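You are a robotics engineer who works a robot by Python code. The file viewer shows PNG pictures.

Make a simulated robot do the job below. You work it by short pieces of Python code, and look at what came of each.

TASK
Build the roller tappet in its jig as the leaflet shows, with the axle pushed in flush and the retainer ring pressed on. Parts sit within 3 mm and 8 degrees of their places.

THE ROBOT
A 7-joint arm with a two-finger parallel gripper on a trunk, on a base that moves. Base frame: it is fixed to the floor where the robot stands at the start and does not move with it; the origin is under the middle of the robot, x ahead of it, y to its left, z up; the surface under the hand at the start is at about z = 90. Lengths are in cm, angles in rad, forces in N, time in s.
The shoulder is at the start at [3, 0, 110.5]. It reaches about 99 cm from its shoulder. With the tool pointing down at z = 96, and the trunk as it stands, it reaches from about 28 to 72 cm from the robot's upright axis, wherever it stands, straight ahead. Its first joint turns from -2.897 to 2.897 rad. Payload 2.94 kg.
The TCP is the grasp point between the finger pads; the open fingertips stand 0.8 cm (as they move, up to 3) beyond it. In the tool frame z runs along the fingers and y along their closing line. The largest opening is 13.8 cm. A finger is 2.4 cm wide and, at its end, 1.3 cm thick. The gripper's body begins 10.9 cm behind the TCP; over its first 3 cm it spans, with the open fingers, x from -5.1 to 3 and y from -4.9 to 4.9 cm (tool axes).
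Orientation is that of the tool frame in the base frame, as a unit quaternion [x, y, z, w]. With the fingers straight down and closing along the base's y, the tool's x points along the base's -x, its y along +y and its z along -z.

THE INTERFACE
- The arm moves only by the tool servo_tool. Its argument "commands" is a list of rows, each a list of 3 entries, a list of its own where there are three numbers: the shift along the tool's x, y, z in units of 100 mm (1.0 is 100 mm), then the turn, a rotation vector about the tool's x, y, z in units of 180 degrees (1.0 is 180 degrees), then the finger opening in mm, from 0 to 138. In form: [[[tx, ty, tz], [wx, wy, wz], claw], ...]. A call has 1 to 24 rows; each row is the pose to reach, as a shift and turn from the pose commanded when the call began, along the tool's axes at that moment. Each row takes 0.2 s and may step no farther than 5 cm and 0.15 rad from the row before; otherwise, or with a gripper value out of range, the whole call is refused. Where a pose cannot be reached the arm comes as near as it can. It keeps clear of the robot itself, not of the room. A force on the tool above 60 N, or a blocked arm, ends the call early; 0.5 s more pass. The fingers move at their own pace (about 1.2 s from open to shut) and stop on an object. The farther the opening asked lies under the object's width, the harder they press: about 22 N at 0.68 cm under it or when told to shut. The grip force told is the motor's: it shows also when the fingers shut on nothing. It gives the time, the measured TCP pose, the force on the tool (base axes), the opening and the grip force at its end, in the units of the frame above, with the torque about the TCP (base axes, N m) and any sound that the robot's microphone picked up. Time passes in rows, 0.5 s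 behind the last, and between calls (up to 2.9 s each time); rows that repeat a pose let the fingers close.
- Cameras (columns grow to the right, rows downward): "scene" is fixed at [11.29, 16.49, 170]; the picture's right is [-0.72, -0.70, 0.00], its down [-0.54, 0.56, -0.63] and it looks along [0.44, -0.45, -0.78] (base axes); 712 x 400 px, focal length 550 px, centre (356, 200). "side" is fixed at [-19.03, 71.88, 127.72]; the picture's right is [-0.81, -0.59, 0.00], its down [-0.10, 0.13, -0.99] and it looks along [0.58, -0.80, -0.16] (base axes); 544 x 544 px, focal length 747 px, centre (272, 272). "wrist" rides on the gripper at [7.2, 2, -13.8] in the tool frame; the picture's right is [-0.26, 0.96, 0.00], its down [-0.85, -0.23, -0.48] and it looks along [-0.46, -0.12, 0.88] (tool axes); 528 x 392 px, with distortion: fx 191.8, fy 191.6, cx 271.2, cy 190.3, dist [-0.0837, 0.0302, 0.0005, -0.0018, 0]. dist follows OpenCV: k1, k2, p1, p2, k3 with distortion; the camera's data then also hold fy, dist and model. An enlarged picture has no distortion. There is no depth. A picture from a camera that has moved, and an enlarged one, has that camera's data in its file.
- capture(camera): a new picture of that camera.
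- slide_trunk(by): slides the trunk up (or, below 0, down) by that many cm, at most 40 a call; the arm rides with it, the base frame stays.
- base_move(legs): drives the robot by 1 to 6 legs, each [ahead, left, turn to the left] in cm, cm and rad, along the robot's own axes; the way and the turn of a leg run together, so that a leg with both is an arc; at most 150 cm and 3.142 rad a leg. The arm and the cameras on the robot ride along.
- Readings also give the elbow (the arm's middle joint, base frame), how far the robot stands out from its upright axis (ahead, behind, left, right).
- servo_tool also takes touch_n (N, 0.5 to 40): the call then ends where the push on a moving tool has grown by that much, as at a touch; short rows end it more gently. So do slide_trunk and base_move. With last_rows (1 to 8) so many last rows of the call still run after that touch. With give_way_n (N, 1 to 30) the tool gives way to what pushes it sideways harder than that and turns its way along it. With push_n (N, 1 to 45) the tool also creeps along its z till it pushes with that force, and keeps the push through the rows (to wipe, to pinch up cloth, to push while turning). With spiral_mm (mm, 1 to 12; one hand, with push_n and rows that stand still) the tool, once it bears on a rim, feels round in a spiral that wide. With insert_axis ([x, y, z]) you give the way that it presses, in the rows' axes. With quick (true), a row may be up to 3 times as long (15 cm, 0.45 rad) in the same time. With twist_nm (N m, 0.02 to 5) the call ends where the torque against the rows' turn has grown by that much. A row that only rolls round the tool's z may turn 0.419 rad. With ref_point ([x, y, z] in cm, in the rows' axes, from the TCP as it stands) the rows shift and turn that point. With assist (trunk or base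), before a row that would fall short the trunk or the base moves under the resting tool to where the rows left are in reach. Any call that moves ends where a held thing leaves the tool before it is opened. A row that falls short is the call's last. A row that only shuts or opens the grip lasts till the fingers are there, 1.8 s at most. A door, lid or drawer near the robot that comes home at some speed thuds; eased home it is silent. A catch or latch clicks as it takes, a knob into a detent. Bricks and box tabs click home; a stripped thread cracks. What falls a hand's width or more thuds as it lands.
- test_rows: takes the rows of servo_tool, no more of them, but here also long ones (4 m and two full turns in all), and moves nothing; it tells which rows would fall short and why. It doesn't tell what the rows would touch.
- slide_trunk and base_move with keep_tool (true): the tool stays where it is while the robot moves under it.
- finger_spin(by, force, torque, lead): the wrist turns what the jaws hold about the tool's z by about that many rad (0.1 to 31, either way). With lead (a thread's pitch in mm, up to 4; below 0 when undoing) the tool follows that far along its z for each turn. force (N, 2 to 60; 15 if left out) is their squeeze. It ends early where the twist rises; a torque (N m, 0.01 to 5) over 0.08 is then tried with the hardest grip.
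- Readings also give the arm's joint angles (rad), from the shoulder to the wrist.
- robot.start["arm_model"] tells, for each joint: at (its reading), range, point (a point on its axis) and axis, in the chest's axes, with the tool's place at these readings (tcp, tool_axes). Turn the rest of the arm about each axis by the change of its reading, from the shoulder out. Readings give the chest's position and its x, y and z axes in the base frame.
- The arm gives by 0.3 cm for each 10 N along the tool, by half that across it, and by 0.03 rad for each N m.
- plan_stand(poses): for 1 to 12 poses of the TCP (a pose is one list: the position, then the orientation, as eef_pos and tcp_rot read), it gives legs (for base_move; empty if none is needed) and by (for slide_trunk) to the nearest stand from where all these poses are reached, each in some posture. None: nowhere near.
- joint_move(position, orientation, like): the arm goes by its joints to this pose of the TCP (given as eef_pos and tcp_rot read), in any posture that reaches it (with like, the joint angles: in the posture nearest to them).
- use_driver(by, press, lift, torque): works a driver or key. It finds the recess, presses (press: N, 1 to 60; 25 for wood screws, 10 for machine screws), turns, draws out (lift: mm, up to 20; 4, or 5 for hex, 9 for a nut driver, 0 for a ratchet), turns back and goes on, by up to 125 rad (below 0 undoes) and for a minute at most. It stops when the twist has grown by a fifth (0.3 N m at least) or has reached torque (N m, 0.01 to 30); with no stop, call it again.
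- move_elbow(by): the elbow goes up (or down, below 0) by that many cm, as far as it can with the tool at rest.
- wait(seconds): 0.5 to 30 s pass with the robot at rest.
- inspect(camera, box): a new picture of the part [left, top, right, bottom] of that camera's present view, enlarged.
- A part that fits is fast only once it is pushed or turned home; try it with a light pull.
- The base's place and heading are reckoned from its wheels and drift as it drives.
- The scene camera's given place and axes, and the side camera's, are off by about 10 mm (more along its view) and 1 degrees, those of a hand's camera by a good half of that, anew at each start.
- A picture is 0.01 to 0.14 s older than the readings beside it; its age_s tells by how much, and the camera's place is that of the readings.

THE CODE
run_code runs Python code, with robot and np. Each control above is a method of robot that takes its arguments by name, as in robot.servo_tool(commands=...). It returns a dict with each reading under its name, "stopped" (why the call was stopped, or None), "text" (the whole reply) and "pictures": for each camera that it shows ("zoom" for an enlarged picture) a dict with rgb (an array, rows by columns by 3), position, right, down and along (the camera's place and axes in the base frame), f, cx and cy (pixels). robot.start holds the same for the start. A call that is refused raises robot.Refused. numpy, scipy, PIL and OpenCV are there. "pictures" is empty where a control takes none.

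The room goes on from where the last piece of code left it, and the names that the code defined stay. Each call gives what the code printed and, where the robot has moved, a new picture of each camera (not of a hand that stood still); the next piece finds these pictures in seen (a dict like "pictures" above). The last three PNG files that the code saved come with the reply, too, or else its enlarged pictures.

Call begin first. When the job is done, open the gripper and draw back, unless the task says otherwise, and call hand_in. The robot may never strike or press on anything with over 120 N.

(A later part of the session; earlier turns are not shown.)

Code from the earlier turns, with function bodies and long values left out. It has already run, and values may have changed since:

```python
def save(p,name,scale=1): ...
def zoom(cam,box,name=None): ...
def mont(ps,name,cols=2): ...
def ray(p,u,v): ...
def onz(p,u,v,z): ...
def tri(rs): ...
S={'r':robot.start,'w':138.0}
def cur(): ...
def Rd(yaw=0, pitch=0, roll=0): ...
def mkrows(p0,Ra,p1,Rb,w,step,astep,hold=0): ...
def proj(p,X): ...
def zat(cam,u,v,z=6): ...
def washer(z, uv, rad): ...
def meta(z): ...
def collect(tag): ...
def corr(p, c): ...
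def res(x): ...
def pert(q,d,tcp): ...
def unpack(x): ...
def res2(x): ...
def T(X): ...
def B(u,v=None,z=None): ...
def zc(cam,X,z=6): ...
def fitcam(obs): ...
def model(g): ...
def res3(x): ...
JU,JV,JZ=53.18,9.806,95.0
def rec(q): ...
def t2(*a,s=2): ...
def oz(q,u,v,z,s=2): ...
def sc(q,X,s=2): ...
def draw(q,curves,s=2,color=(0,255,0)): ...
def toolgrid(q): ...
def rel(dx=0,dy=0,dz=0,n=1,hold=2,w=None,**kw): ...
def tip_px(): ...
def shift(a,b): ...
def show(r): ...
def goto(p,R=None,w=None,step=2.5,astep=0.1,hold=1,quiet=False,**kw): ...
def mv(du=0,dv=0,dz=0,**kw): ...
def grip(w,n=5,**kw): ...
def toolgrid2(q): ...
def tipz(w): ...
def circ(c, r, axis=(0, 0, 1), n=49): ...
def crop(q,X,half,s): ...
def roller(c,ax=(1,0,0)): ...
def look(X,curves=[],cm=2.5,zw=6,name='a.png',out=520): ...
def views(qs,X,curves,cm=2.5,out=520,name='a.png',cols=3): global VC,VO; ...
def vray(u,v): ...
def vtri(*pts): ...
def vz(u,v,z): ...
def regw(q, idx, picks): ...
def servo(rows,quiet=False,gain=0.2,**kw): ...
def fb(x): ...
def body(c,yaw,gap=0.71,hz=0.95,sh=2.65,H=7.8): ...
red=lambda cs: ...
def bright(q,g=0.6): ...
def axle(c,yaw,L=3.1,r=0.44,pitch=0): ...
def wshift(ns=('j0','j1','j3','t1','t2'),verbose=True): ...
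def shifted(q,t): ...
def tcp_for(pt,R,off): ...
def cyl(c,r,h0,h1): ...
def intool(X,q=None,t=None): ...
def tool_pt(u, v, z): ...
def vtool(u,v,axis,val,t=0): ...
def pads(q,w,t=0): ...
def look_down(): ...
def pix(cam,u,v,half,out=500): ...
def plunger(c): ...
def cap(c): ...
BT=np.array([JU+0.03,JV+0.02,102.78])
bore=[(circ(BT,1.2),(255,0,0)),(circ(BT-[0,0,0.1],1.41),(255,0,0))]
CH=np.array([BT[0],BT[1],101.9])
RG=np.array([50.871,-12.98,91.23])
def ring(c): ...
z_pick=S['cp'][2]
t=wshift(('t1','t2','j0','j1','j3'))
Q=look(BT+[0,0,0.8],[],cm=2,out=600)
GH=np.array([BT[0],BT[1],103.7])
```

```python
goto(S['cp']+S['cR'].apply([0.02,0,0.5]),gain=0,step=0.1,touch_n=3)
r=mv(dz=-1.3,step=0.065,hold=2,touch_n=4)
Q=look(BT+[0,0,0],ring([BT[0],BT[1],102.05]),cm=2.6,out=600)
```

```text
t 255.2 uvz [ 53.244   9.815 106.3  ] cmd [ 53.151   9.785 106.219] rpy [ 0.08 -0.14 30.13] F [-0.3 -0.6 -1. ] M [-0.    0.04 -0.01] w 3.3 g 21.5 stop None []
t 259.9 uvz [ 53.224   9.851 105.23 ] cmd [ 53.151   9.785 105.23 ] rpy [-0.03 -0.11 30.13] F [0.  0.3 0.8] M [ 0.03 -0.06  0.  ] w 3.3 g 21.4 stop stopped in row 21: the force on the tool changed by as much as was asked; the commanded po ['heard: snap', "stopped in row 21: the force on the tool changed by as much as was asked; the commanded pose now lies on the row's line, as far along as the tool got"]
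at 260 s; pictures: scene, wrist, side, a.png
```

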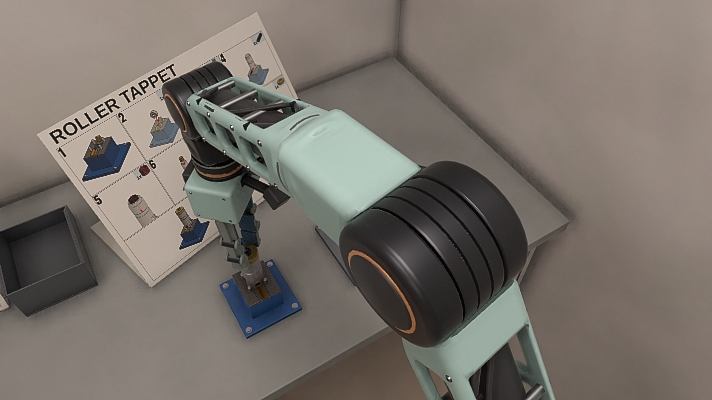

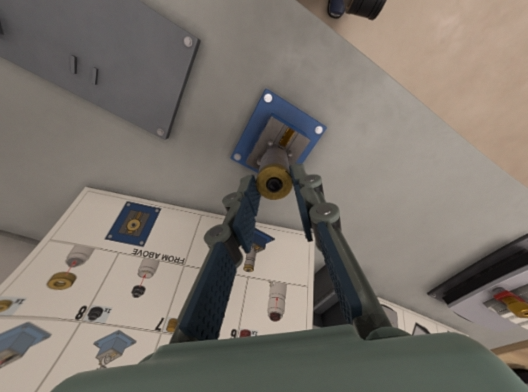

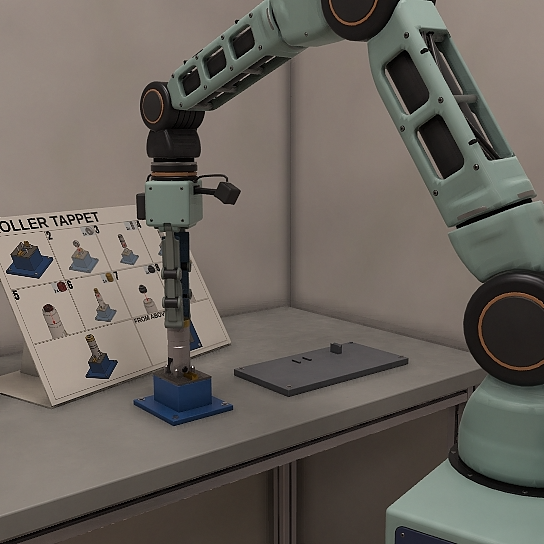

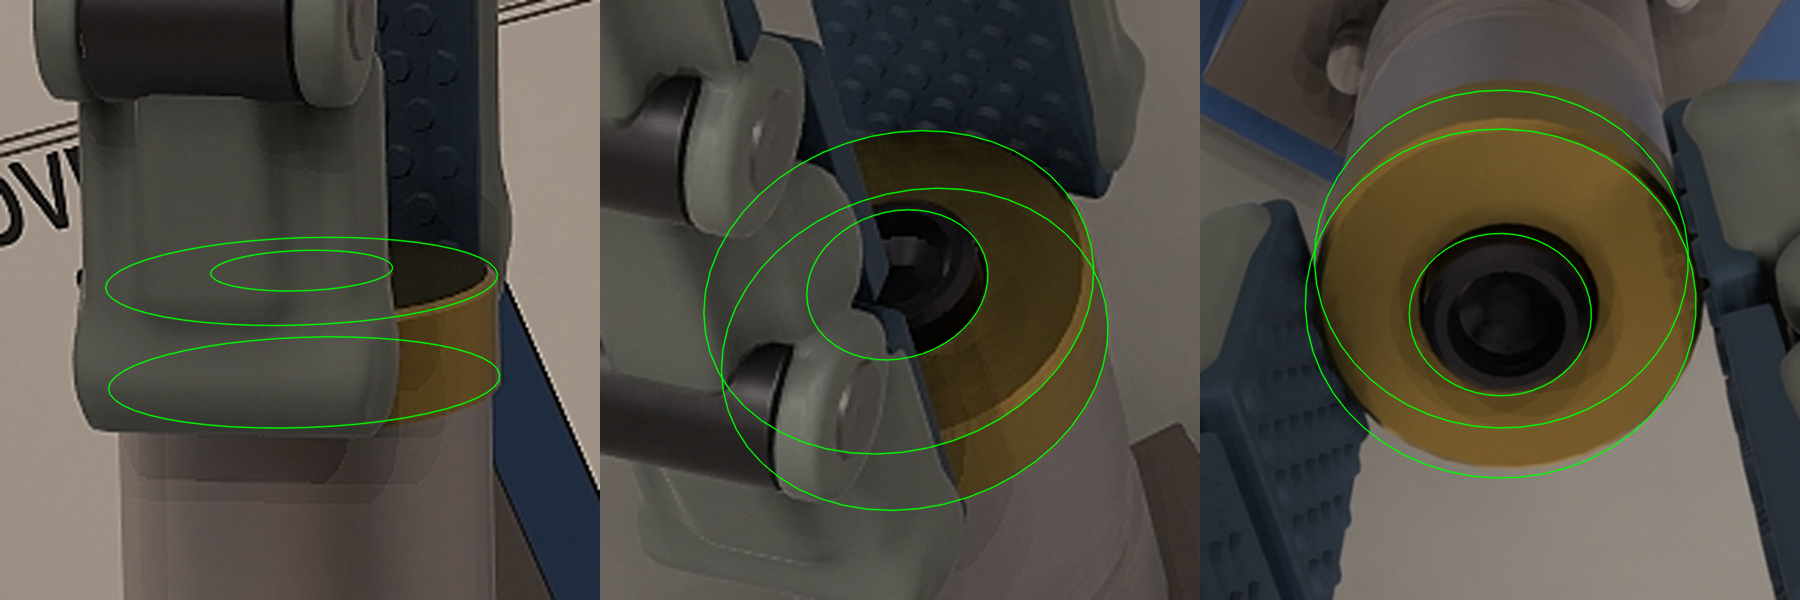

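```python
z0=S['cp'].copy()
r=mv(dz=-0.9,step=0.06,hold=2,touch_n=20)
r=robot.wait(seconds=0.6); S['r']=r; show(r)
Qa=zc('side',B(JU,JV,99),6)
goto(z0,step=0.1,hold=3,gain=0)
Qb=zc('side',B(JU,JV,99),6)
mv(dz=0.4,step=0.05,hold=4)
Qc=zc('side',B(JU,JV,99),6)
views([bright(q,0.8) for q in (Qa,Qb,Qc)],np.array([JU,JV,99]),body([JU,JV,95],0)[:1]+ring([BT[0],BT[1],102.05])[:1],cm=5,out=600)
```

```text
t 263.6 uvz [ 53.064   9.829 104.85 ] cmd [ 53.151   9.785 104.33 ] rpy [-0.09 -0.33 29.91] F [ 0.4  1.6 11.2] M [ 0.04  0.   -0.01] w 3.3 g 21.1 stop None ['mean force: [0.04, 0.25, 12.42]']
t 264.2 uvz [ 53.064   9.829 104.85 ] cmd [ 53.151   9.785 104.33 ] rpy [-0.09 -0.33 29.91] F [ 0.5 -0.3 12.9] M [ 0.01  0.02 -0.07] w 3.3 g 21.5 stop None ['mean force: [0.13, 0.17, 12.26]']
t 266.9 uvz [ 53.221   9.861 105.07 ] cmd [ 53.151   9.785 105.23 ] rpy [ 0.14  0.08 30.02] F [-0.4  1.1 -4.6] M [ 0.02  0.05 -0.03] w 3.3 g 21.5 stop None ['mean force: [-0.14, -0.3, -3.79]']
t 269.6 uvz [ 53.18    9.746 105.41 ] cmd [ 53.151   9.785 105.63 ] rpy [ 0.06  0.22 30.02] F [-1.2 -0.5 -4.8] M [-0.03  0.08 -0.01] w 3.3 g 20.8 stop None ['mean force: [-0.82, 0.15, -4.29]']
at 270 s; pictures: scene, wrist, side, a.png
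```

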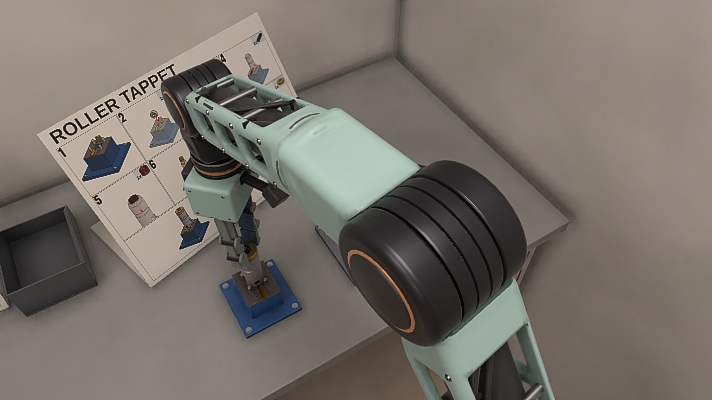

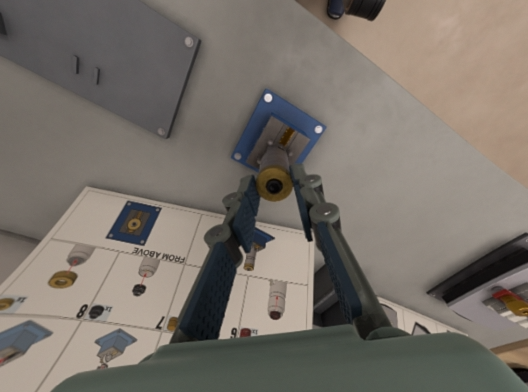

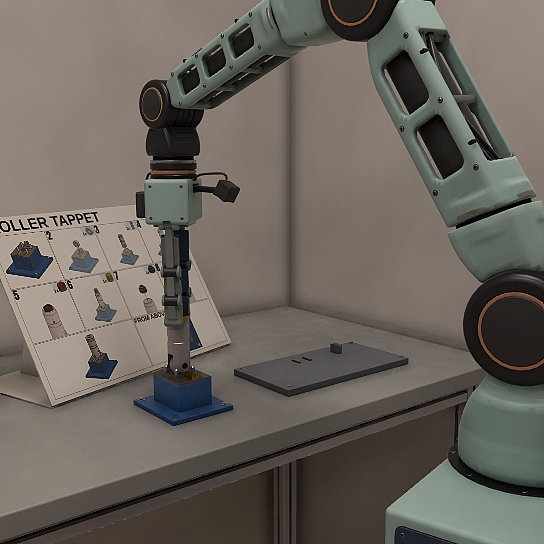

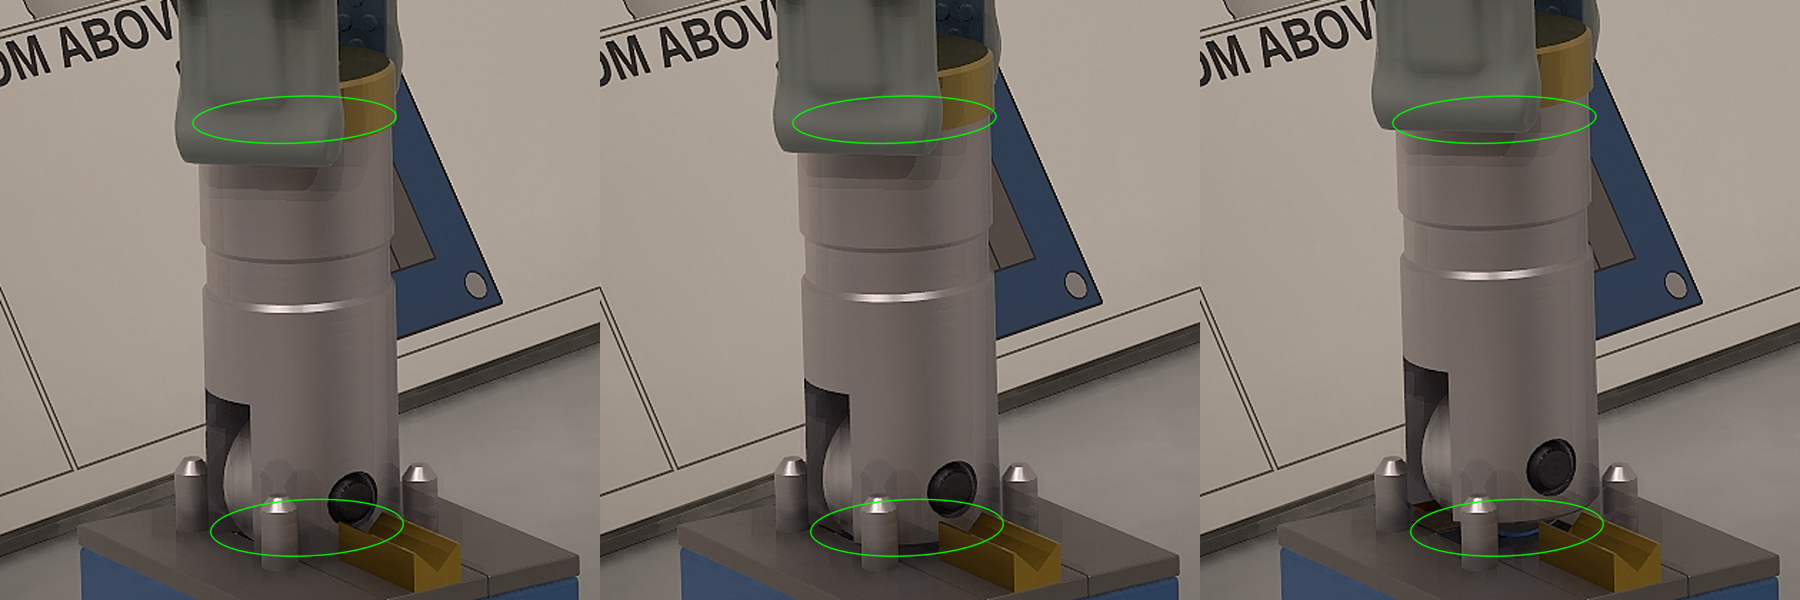

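```python
r=mv(dz=-0.95,step=0.05,hold=2,touch_n=8)
Qa=zc('side',B(JU,JV,99),6)
views([bright(Qa,0.8)],np.array([JU,JV,99]),body([JU,JV,95],0)+ring([BT[0],BT[1],102.05])[:1],cm=5,out=900)
```

```text
t 274.2 uvz [ 53.26    9.716 104.85 ] cmd [ 53.151   9.785 104.68 ] rpy [-0.14 -0.08 30.02] F [-0.6 -0.7  5.9] M [ 0.01 -0.03  0.  ] w 3.3 g 21.2 stop None ['mean force: [-1.06, -0.39, 5.99]']
at 274 s; pictures: scene, wrist, side, a.png
```

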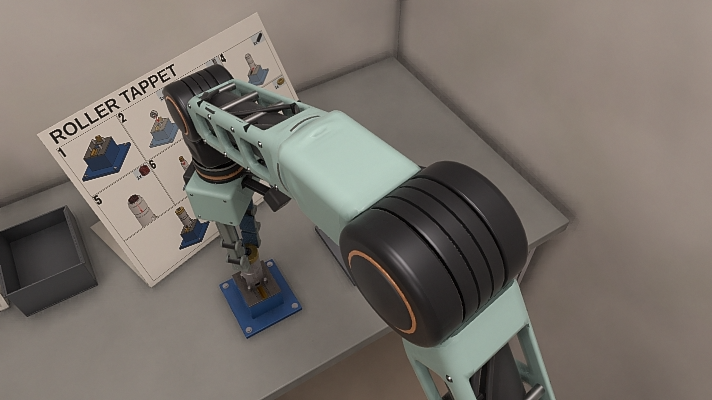

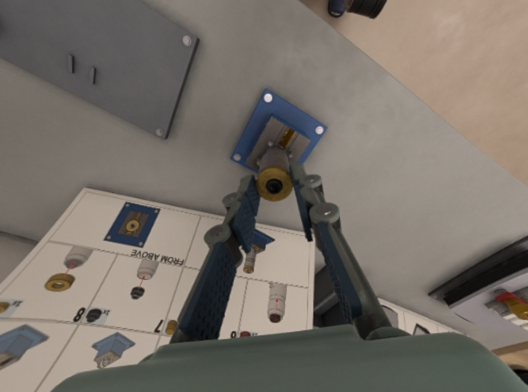

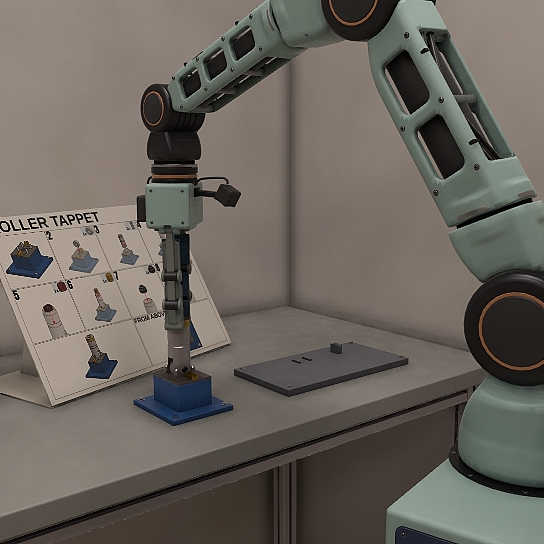

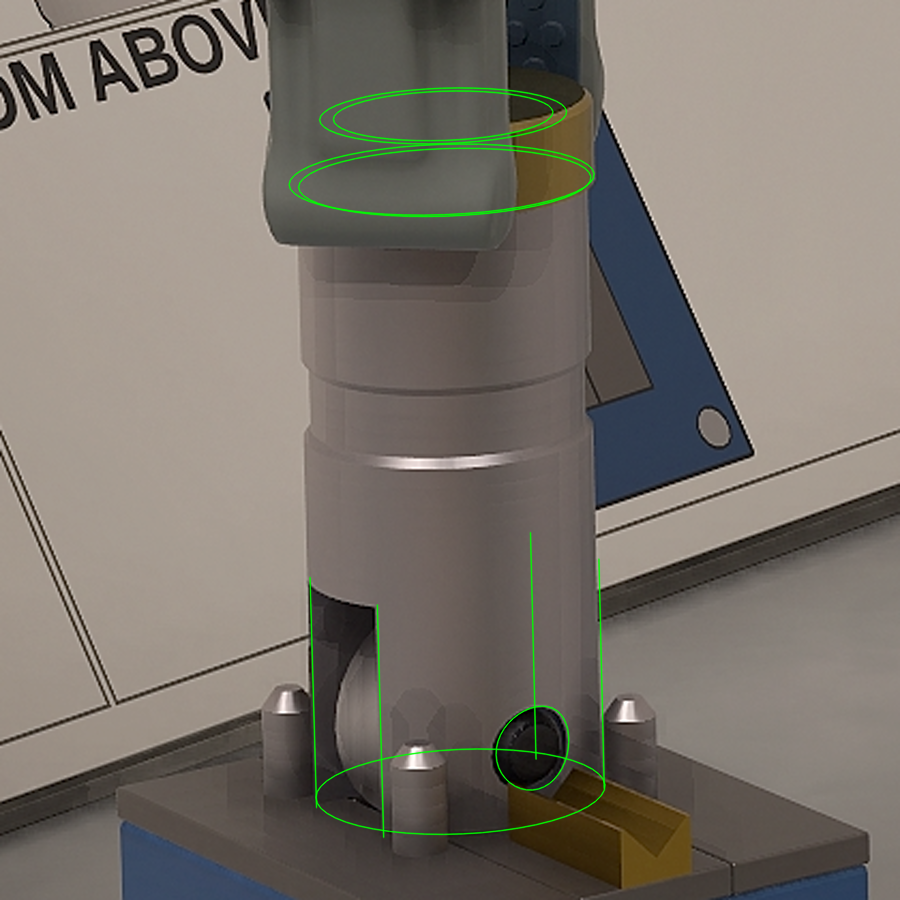

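```python
mv(dz=0.17,step=0.06,hold=2)
servo([[[0,0,0],[0,0,0],w] for w in (28,33,37,44,52,52)])
mv(dz=4.5,step=0.8)
goto(B(51,-2,110),Rd(60),w=100,hold=0)
goto(B(51,-3,104),Rd(75,-15),w=125,hold=3)
t=wshift()
X=np.array([JU,JV,99.2])
Q=[zc('side',B(X)),zc('scene',B(X),5),shifted(zc('wrist',B(X),4),t)]
views([bright(q,0.75) for q in Q],X,[],cm=5.2,out=600)
views([bright(q,0.6) for q in Q[:2]],np.array([51.9,JV,96.0]),axle([JU,JV,95.93],0)[2:3],cm=1.8,out=600,name='b.png')
views([bright(q,0.75) for q in Q],BT,ring([BT[0],BT[1],102.05]),cm=2.4,out=600,name='c.png')
```

```text
t 275.3 uvz [ 53.26    9.716 104.85 ] cmd [ 53.151   9.785 104.85 ] rpy [-0.03 -0.11 30.02] F [-0.  -0.2  2.4] M [ 0.   -0.05  0.02] w 3.3 g 21.3 stop None ['mean force: [0.11, -0.15, 2.38]']
t 277.3 uvz [ 53.072   9.8   104.77 ] cmd [ 53.151   9.785 104.85 ] rpy [-0.03 -0.11 30.02] F [-0.5  1.5  0.6] M [-0.02  0.04 -0.02] w 5.25 g 0.0 stop None ['mean force: [-0.14, 0.15, 0.47]']
t 279.0 uvz [ 53.212   9.817 109.28 ] cmd [ 53.151   9.785 109.35 ] rpy [ 0.    0.   30.02] F [-0.7 -0.3  0.4] M [ 0.01 -0.02  0.02] w 5.25 g 0.1 stop None []
t 280.7 uvz [ 50.904  -1.931 109.85 ] cmd [ 50.981  -1.986 109.97 ] rpy [ 0.14 -0.21 59.84] F [ 1.3 -0.1 -0.3] M [ 0.01 -0.01  0.01] w 9.99 g 0.1 stop None []
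t 282.2 uvz [ 51.05   -3.093 104.03 ] cmd [ 51.01   -3.019 104.006] rpy [ -0.01 -14.92  75.08] F [-0.3  0.7  0.3] M [ 0.    0.02 -0.02] w 12.49 g 0.1 stop None ['mean force: [0.16, 0.31, -0.2]']
wrist shift [ 0.028  0.002 -0.01 ] ['j0', 'j1', 'j3', 't1', 't2'] [-0.   0.1 -0.1 -0.4 -0.1 -0.1  0.3  0.2 -0.2  0.1] true tcp [ 51.078  -3.091 104.02 ]
at 282 s; pictures: scene, wrist, side, a.png, b.png, c.png
```

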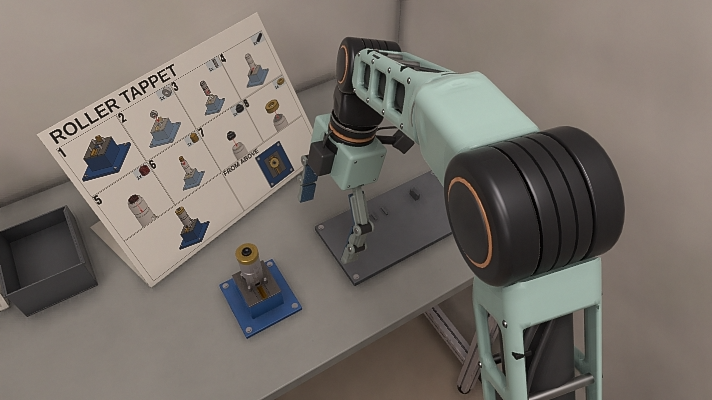

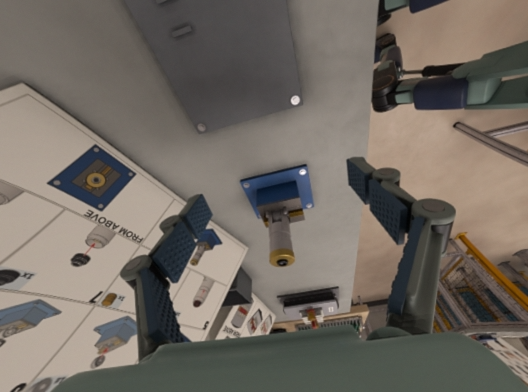

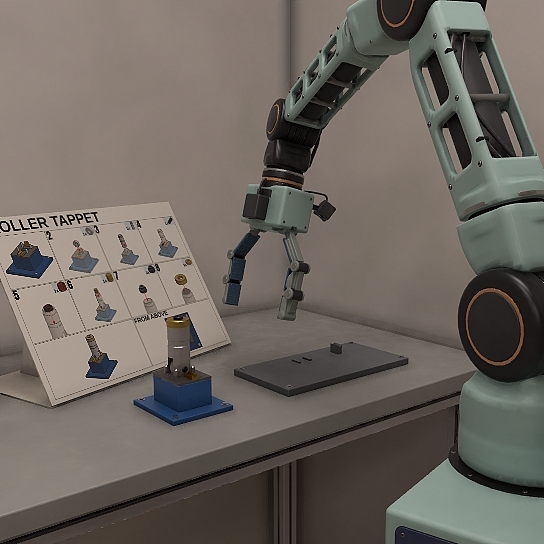

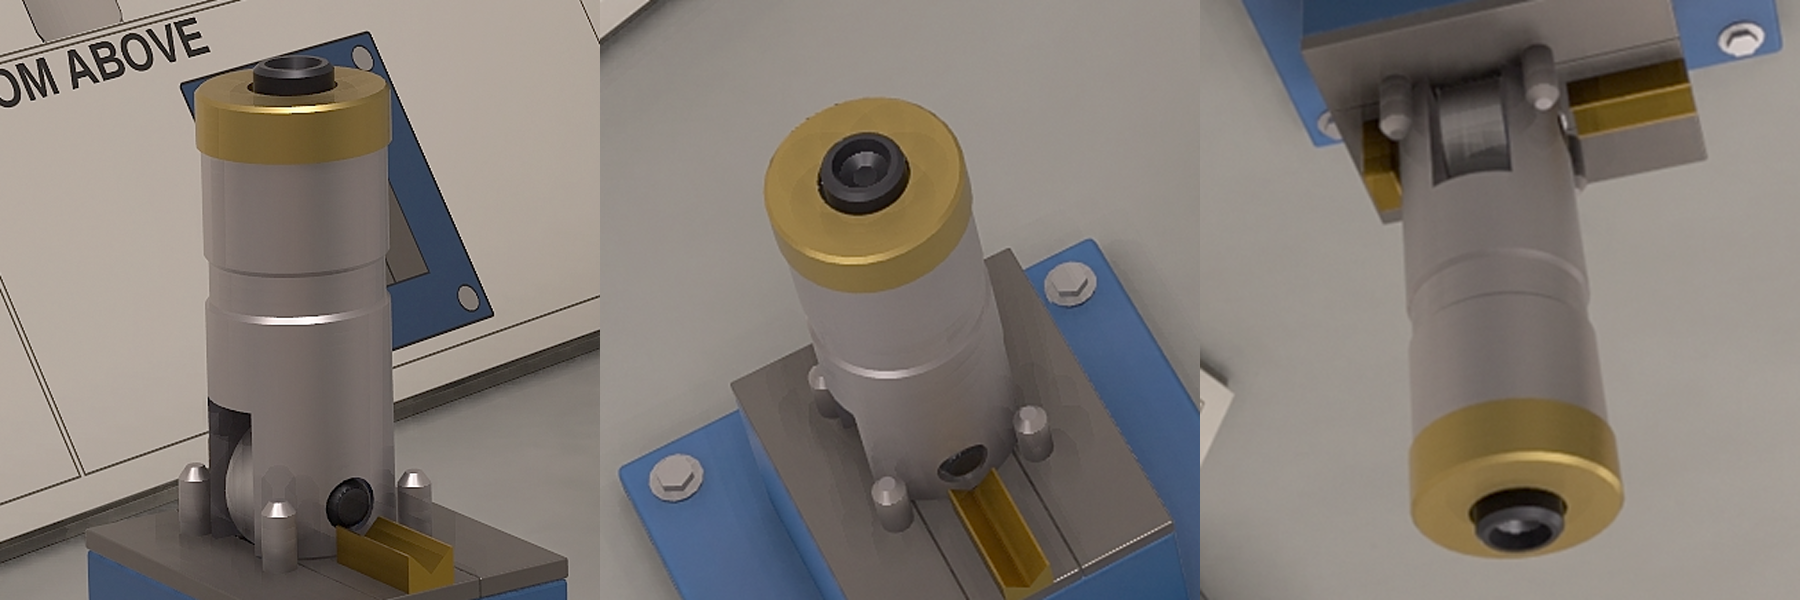

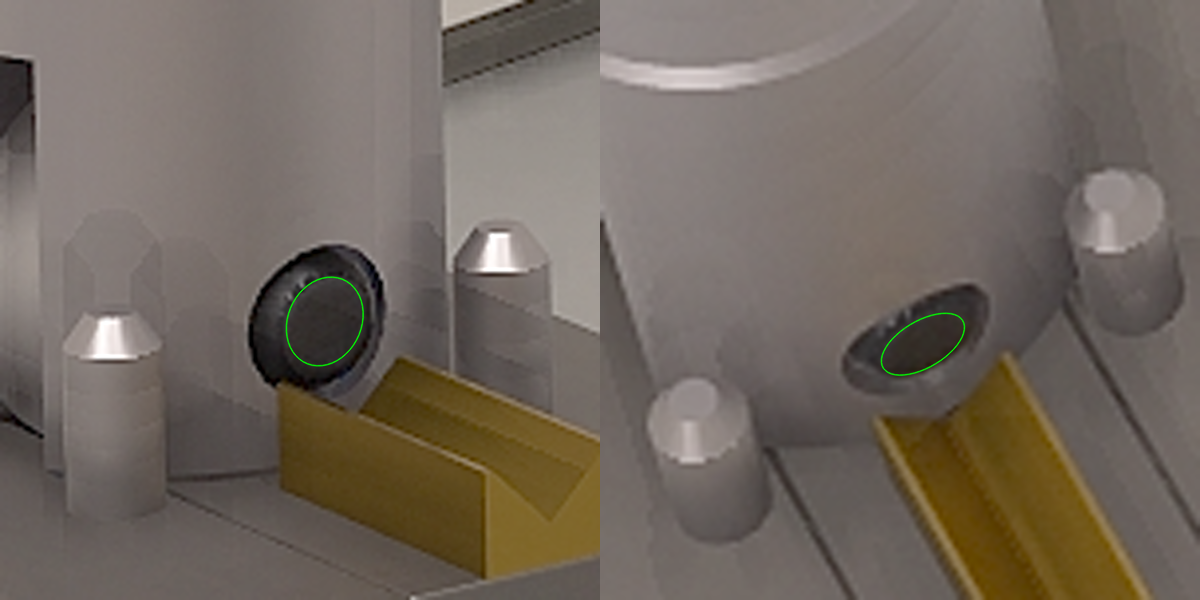

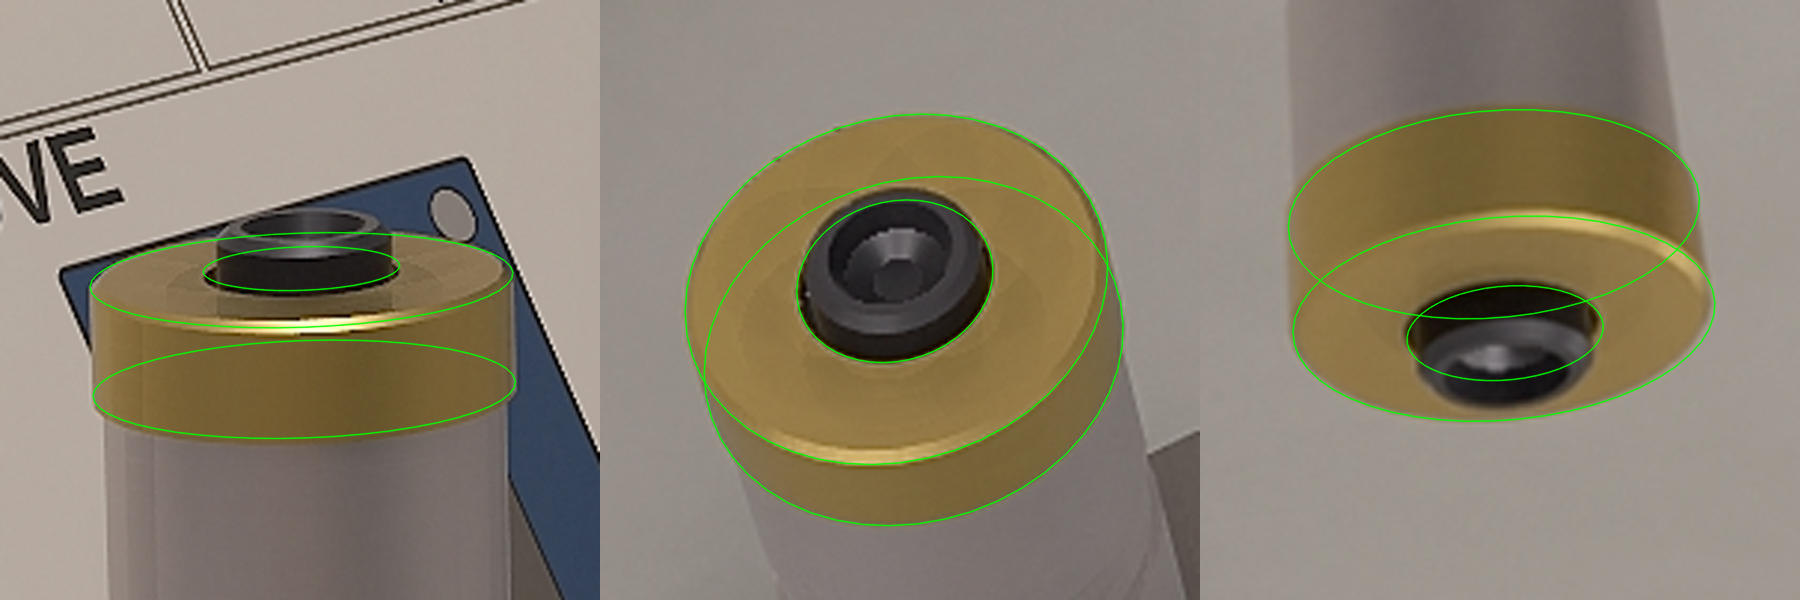

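```python
goto(B(48,-8,114),Rd(60),w=138,hold=0)
goto([35,-26,123],Rd(0),hold=2)
X=np.array([JU,JV,99.2])
views([bright(zc('side',B(X)),0.75),bright(zc('scene',B(X),5),0.75)],X,body([JU,JV,95],0)[:1]+ring([BT[0],BT[1],102.05])[:1],cm=5.2,out=600)
```

```text
t 283.8 uvz [ 47.944  -7.962 114.01 ] cmd [ 47.989  -7.992 114.002] rpy [-0.35  0.07 59.84] F [-0.2 -0.4 -0.5] M [ 0.    0.03 -0.02] w 13.74 g 0.0 stop None []
t 286.7 uvz [ 40.552 -15.958 123.03 ] cmd [ 40.54  -16.036 123.006] rpy [-0.11 -0.23  0.11] F [1.2 0.7 0.5] M [ 0.01 -0.02 -0.02] w 13.81 g 0.0 stop None ['mean force: [-0.09, -0.13, -0.39]']
at 287 s; pictures: scene, wrist, side, a.png
```

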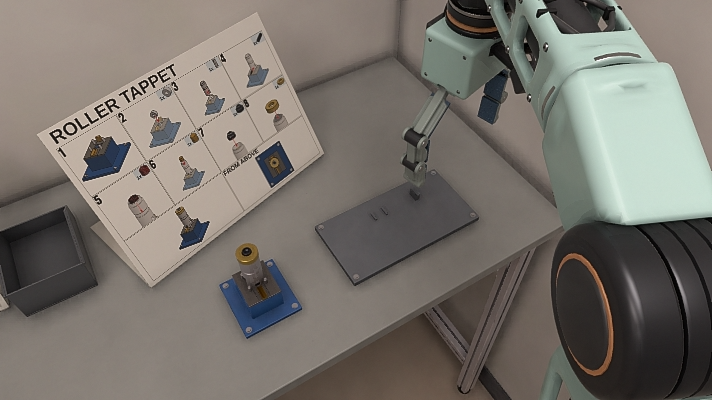

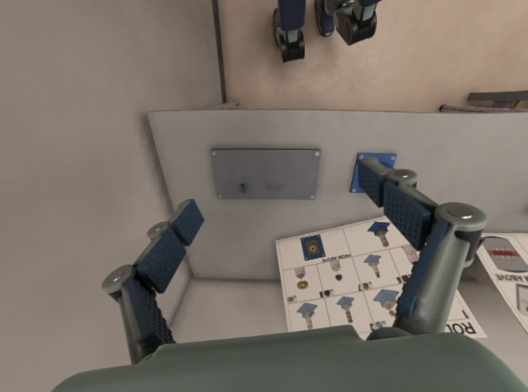

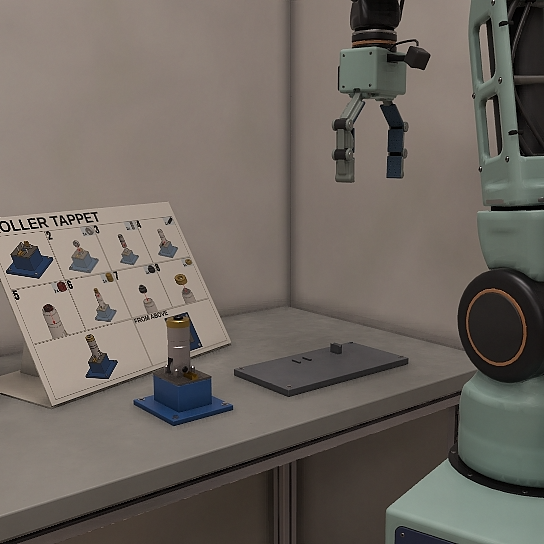

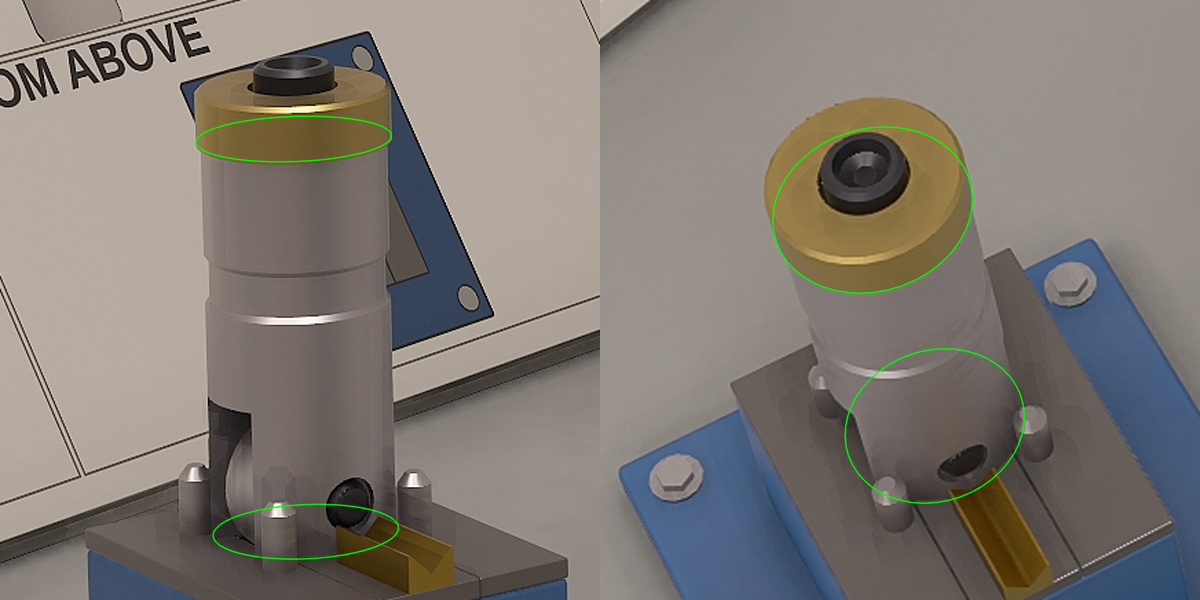

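Request:
hand_in()

```text
Handed in.
```

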